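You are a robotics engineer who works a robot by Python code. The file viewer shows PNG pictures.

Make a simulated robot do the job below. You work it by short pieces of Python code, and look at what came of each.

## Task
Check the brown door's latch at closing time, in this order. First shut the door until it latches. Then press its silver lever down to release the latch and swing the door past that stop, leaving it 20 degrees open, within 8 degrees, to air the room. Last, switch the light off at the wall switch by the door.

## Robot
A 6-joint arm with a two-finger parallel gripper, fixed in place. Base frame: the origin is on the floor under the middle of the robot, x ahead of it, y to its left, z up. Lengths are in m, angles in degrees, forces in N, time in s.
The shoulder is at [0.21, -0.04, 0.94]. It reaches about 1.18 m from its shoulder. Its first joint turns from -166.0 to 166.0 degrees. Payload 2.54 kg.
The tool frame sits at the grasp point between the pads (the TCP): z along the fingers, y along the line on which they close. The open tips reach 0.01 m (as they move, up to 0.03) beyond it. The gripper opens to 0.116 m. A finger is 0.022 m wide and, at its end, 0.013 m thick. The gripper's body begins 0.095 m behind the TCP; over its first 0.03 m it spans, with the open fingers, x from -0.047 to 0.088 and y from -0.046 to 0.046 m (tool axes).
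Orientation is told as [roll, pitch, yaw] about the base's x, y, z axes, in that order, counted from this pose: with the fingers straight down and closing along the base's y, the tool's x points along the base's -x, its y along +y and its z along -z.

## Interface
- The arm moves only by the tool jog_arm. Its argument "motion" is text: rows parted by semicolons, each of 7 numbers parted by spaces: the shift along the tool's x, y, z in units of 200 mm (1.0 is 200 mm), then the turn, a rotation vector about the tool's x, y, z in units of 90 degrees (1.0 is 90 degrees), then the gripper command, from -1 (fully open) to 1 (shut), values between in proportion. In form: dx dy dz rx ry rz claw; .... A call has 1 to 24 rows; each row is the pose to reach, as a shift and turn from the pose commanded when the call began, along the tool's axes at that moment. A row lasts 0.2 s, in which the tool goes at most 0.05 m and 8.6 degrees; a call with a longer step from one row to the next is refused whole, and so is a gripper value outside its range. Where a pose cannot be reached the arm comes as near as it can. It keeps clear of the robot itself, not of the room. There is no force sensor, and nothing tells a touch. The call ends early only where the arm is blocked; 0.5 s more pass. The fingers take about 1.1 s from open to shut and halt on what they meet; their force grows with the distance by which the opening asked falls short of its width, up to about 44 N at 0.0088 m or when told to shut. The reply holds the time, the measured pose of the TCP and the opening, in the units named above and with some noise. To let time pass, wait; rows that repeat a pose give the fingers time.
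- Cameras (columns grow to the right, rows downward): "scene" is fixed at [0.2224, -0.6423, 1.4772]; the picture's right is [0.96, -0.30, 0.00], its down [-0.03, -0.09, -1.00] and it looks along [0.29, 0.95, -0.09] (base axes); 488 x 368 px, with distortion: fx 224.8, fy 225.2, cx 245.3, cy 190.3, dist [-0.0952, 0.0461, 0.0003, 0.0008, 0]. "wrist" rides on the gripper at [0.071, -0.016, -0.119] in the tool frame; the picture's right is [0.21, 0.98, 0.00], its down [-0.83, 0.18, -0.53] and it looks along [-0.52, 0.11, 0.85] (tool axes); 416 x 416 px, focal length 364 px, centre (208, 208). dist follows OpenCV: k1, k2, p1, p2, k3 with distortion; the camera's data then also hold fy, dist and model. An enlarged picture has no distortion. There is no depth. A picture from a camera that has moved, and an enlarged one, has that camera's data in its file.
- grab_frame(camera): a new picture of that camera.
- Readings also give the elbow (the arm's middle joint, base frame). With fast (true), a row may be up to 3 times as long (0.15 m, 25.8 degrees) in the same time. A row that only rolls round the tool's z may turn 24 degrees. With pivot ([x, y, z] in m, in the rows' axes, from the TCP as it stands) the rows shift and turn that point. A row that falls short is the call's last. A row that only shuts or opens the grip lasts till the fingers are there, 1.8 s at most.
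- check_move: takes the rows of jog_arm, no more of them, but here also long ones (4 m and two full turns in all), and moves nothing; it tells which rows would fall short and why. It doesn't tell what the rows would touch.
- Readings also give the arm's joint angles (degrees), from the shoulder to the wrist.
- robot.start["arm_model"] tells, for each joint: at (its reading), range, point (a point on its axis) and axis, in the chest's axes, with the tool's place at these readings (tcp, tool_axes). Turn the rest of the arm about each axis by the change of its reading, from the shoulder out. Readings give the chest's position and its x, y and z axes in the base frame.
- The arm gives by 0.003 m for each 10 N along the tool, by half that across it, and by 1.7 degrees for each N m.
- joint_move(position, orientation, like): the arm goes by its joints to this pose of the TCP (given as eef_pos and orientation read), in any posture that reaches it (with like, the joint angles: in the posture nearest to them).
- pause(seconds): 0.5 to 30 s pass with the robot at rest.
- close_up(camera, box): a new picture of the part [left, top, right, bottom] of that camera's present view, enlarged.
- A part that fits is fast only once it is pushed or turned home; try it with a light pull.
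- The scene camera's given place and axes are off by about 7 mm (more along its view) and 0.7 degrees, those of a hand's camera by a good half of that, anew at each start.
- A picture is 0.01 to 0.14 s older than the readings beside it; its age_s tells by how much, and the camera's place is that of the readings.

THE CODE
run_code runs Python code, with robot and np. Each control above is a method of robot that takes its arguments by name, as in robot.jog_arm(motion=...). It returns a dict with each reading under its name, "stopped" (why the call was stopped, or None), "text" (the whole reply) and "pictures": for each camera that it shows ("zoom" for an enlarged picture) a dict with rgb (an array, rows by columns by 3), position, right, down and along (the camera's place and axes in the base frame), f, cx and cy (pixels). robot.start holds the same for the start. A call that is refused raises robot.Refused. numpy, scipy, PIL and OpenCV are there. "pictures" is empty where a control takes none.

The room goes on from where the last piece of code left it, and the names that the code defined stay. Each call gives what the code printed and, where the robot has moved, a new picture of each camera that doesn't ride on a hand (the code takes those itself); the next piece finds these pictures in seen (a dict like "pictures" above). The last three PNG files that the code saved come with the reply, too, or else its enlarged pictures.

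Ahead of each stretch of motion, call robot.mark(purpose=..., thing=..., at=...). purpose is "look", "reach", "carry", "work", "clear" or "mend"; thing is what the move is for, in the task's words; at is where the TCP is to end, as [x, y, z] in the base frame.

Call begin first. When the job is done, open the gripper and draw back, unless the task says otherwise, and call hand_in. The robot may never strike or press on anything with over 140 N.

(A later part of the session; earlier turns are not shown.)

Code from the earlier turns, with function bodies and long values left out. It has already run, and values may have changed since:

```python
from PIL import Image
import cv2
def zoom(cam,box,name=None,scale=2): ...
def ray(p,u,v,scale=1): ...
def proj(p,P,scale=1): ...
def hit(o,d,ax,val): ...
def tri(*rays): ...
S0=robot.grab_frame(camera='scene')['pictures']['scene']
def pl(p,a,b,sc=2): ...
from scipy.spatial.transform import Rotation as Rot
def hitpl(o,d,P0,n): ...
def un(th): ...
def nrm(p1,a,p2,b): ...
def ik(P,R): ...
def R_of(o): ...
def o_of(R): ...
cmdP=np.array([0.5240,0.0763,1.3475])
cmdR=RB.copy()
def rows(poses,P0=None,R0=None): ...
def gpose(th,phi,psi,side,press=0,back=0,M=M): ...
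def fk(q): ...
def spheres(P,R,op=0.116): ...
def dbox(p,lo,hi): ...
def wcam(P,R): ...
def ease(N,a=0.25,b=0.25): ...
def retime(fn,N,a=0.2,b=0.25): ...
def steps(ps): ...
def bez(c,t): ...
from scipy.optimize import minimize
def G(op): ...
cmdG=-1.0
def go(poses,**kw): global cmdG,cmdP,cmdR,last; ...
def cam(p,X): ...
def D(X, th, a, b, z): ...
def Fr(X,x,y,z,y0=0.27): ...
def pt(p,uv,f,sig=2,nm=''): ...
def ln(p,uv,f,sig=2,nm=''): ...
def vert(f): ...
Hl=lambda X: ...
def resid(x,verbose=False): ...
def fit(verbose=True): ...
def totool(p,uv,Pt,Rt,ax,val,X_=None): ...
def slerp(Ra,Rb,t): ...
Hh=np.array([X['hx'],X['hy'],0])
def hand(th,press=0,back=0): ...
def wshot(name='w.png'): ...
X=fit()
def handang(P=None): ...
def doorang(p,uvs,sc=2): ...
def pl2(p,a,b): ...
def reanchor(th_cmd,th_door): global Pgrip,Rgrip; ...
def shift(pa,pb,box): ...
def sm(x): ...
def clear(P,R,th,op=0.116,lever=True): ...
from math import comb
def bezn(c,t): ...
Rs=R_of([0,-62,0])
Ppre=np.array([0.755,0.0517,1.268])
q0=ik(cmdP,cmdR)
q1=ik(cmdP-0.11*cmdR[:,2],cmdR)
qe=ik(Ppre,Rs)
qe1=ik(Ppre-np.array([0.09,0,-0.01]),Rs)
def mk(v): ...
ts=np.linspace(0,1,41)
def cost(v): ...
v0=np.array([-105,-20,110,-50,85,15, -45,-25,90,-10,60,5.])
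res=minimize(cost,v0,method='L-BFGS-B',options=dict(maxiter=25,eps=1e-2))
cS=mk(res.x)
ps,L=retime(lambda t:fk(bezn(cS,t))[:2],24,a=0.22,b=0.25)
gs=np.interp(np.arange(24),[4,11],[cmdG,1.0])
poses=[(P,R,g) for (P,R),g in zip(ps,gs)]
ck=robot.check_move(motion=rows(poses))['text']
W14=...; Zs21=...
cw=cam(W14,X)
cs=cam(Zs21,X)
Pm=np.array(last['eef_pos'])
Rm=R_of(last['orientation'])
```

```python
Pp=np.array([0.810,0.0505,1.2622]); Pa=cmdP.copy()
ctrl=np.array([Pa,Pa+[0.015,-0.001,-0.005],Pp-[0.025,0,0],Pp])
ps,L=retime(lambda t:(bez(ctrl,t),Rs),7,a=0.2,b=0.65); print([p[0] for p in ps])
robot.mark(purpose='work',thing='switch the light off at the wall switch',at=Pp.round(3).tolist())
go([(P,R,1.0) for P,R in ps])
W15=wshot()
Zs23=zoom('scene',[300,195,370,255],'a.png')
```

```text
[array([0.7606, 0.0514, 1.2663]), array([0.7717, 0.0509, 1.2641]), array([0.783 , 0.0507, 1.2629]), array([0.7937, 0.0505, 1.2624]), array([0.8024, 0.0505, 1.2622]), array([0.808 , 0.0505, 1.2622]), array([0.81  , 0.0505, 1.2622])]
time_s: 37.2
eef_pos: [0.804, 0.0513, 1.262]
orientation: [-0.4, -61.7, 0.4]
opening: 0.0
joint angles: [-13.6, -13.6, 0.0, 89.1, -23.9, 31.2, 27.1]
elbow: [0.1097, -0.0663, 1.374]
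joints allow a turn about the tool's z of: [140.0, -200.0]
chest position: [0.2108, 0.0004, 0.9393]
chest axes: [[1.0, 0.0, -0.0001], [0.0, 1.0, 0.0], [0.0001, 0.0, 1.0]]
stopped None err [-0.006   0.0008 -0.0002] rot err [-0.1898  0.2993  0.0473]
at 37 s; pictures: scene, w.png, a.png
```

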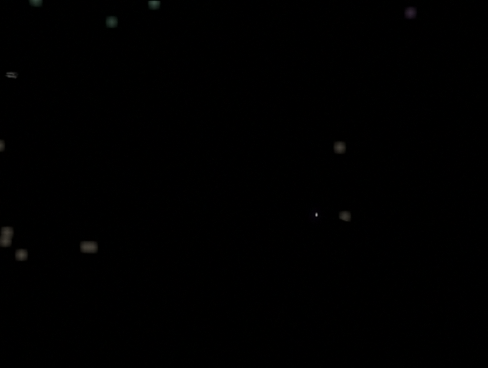

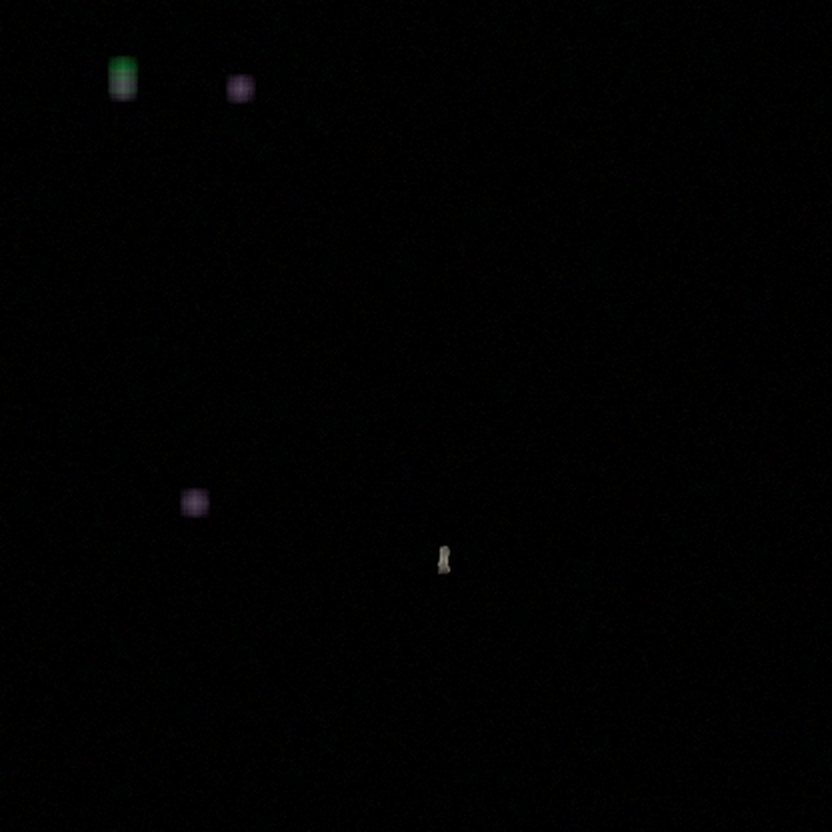

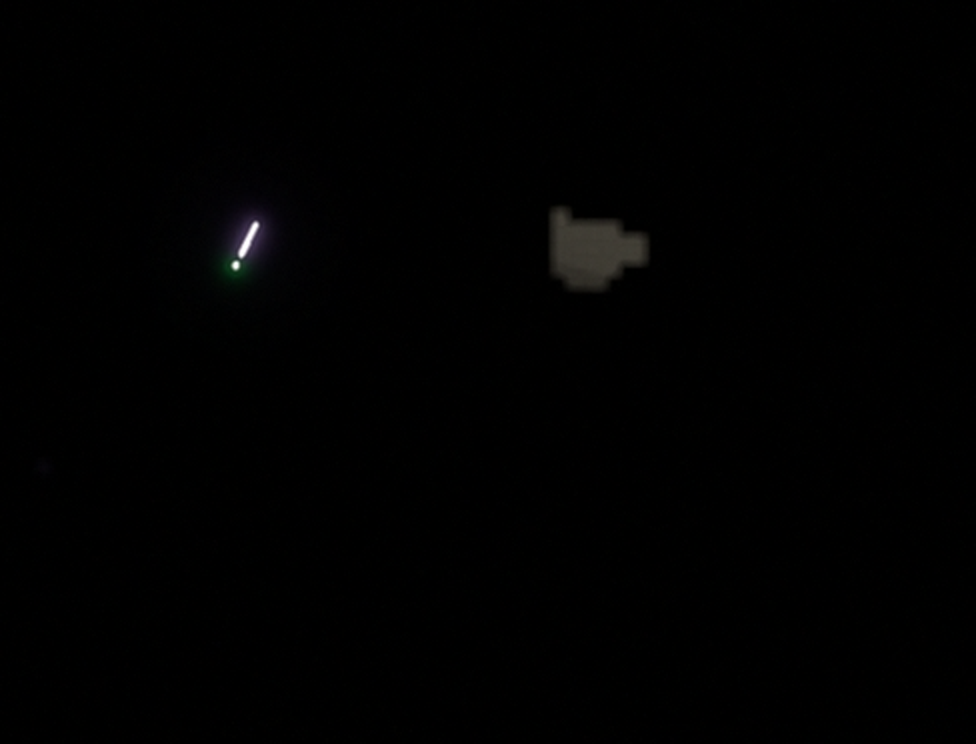

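```python
Pa=cmdP.copy(); Pe=np.array([0.69,0.045,1.30])
ctrl=np.array([Pa,Pa-[0.05,0,0],Pe+[0.03,0,-0.018],Pe])
ps,L=retime(lambda t:(bez(ctrl,t),Rs),9,a=0.25,b=0.4)
gs=np.interp(np.arange(9),[1,6],[1,-1])
poses=[(P,R,g) for (P,R),g in zip(ps,gs)]
print(steps(poses),clear(Pe,Rs,20.1),ik(Pe,Rs))
ck=robot.check_move(motion=rows(poses))['text']; print(ck)
if ck.startswith('every'):
    robot.mark(purpose='clear',thing='the wall switch',at=Pe.tolist())
    go(poses)
    W16=wshot()
    Sf=robot.grab_frame(camera='scene')['pictures']['scene']; print(Sf['rgb'].mean(),S0['rgb'].mean())
    Image.fromarray(np.clip(cv2.GaussianBlur(Sf['rgb'].astype('float32'),(0,0),1.5)*25,0,255).astype('uint8')).resize((976,736)).save('a.png')
```

```text
(np.float64(0.0186), 0) {'door': (0.22, 'W'), 'frame': (0.126, 'fing'), 'wall': (0.12, 'fing'), 'lever': (0.394, 'up')} [-17.8674 -28.0463  77.9329 -29.9865  32.8216  34.4755]
every row is in reach
time_s: 39.3
eef_pos: [0.6896, 0.0445, 1.3007]
orientation: [-0.5, -61.8, 0.2]
opening: 0.1156
joint angles: [-18.0, -28.1, 0.0, 77.6, -30.2, 33.0, 34.5]
elbow: [0.0102, -0.1029, 1.333]
joints allow a turn about the tool's z of: [130.0, -200.0]
chest position: [0.2112, 0.0002, 0.9392]
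chest axes: [[1.0, 0.0, -0.0005], [0.0, 1.0, 0.0002], [0.0005, -0.0002, 1.0]]
stopped None err [-0.0004 -0.0005  0.0007] rot err [-0.2359  0.1996 -0.2411]
0.4789420735329057 101.55101790805416
at 39 s; pictures: scene, w.png, a.png
```

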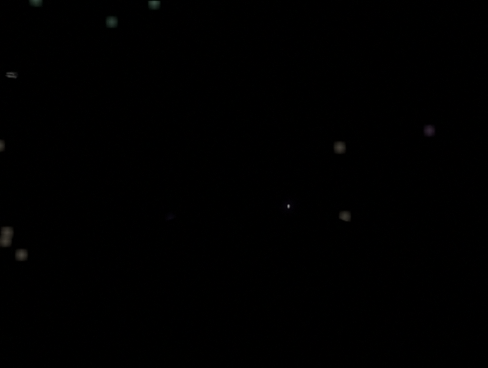

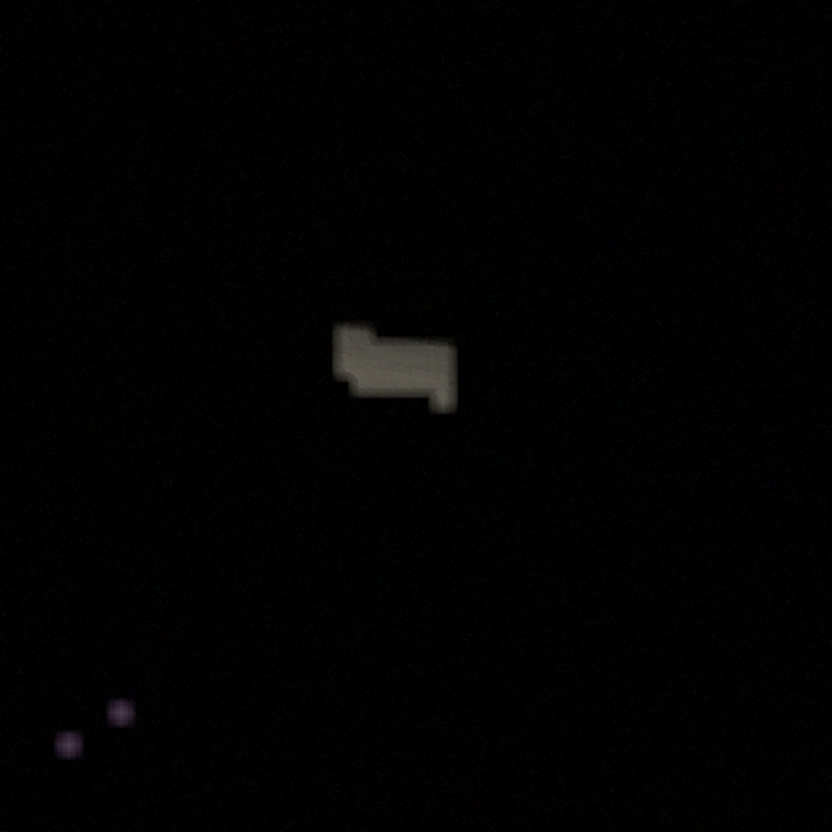

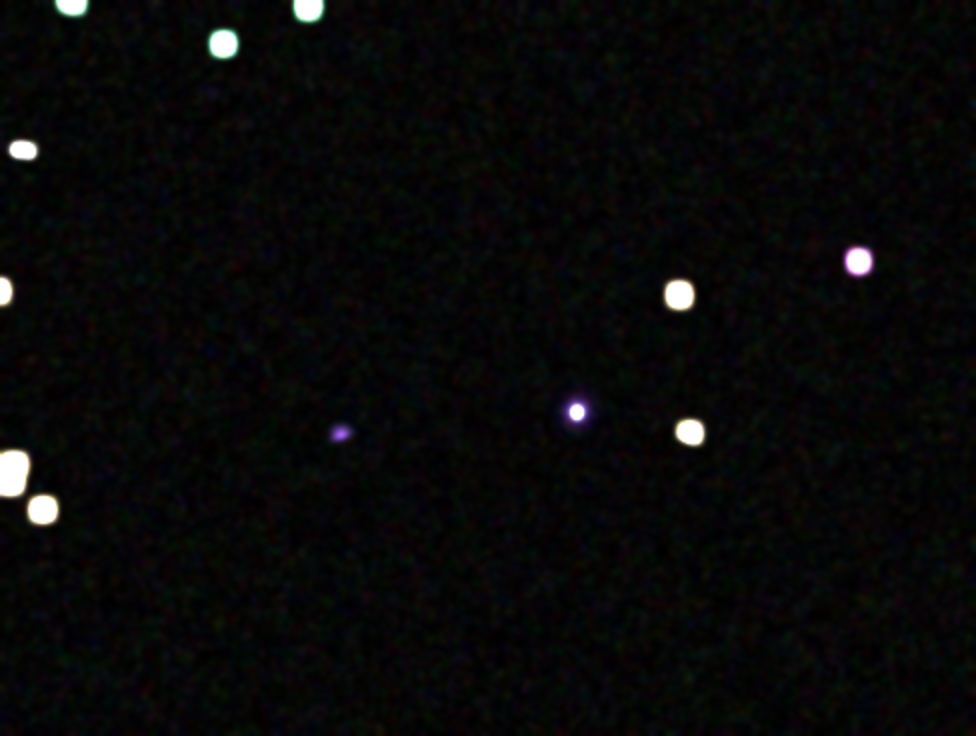

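Request:
hand_in()

```text
Handed in.
```

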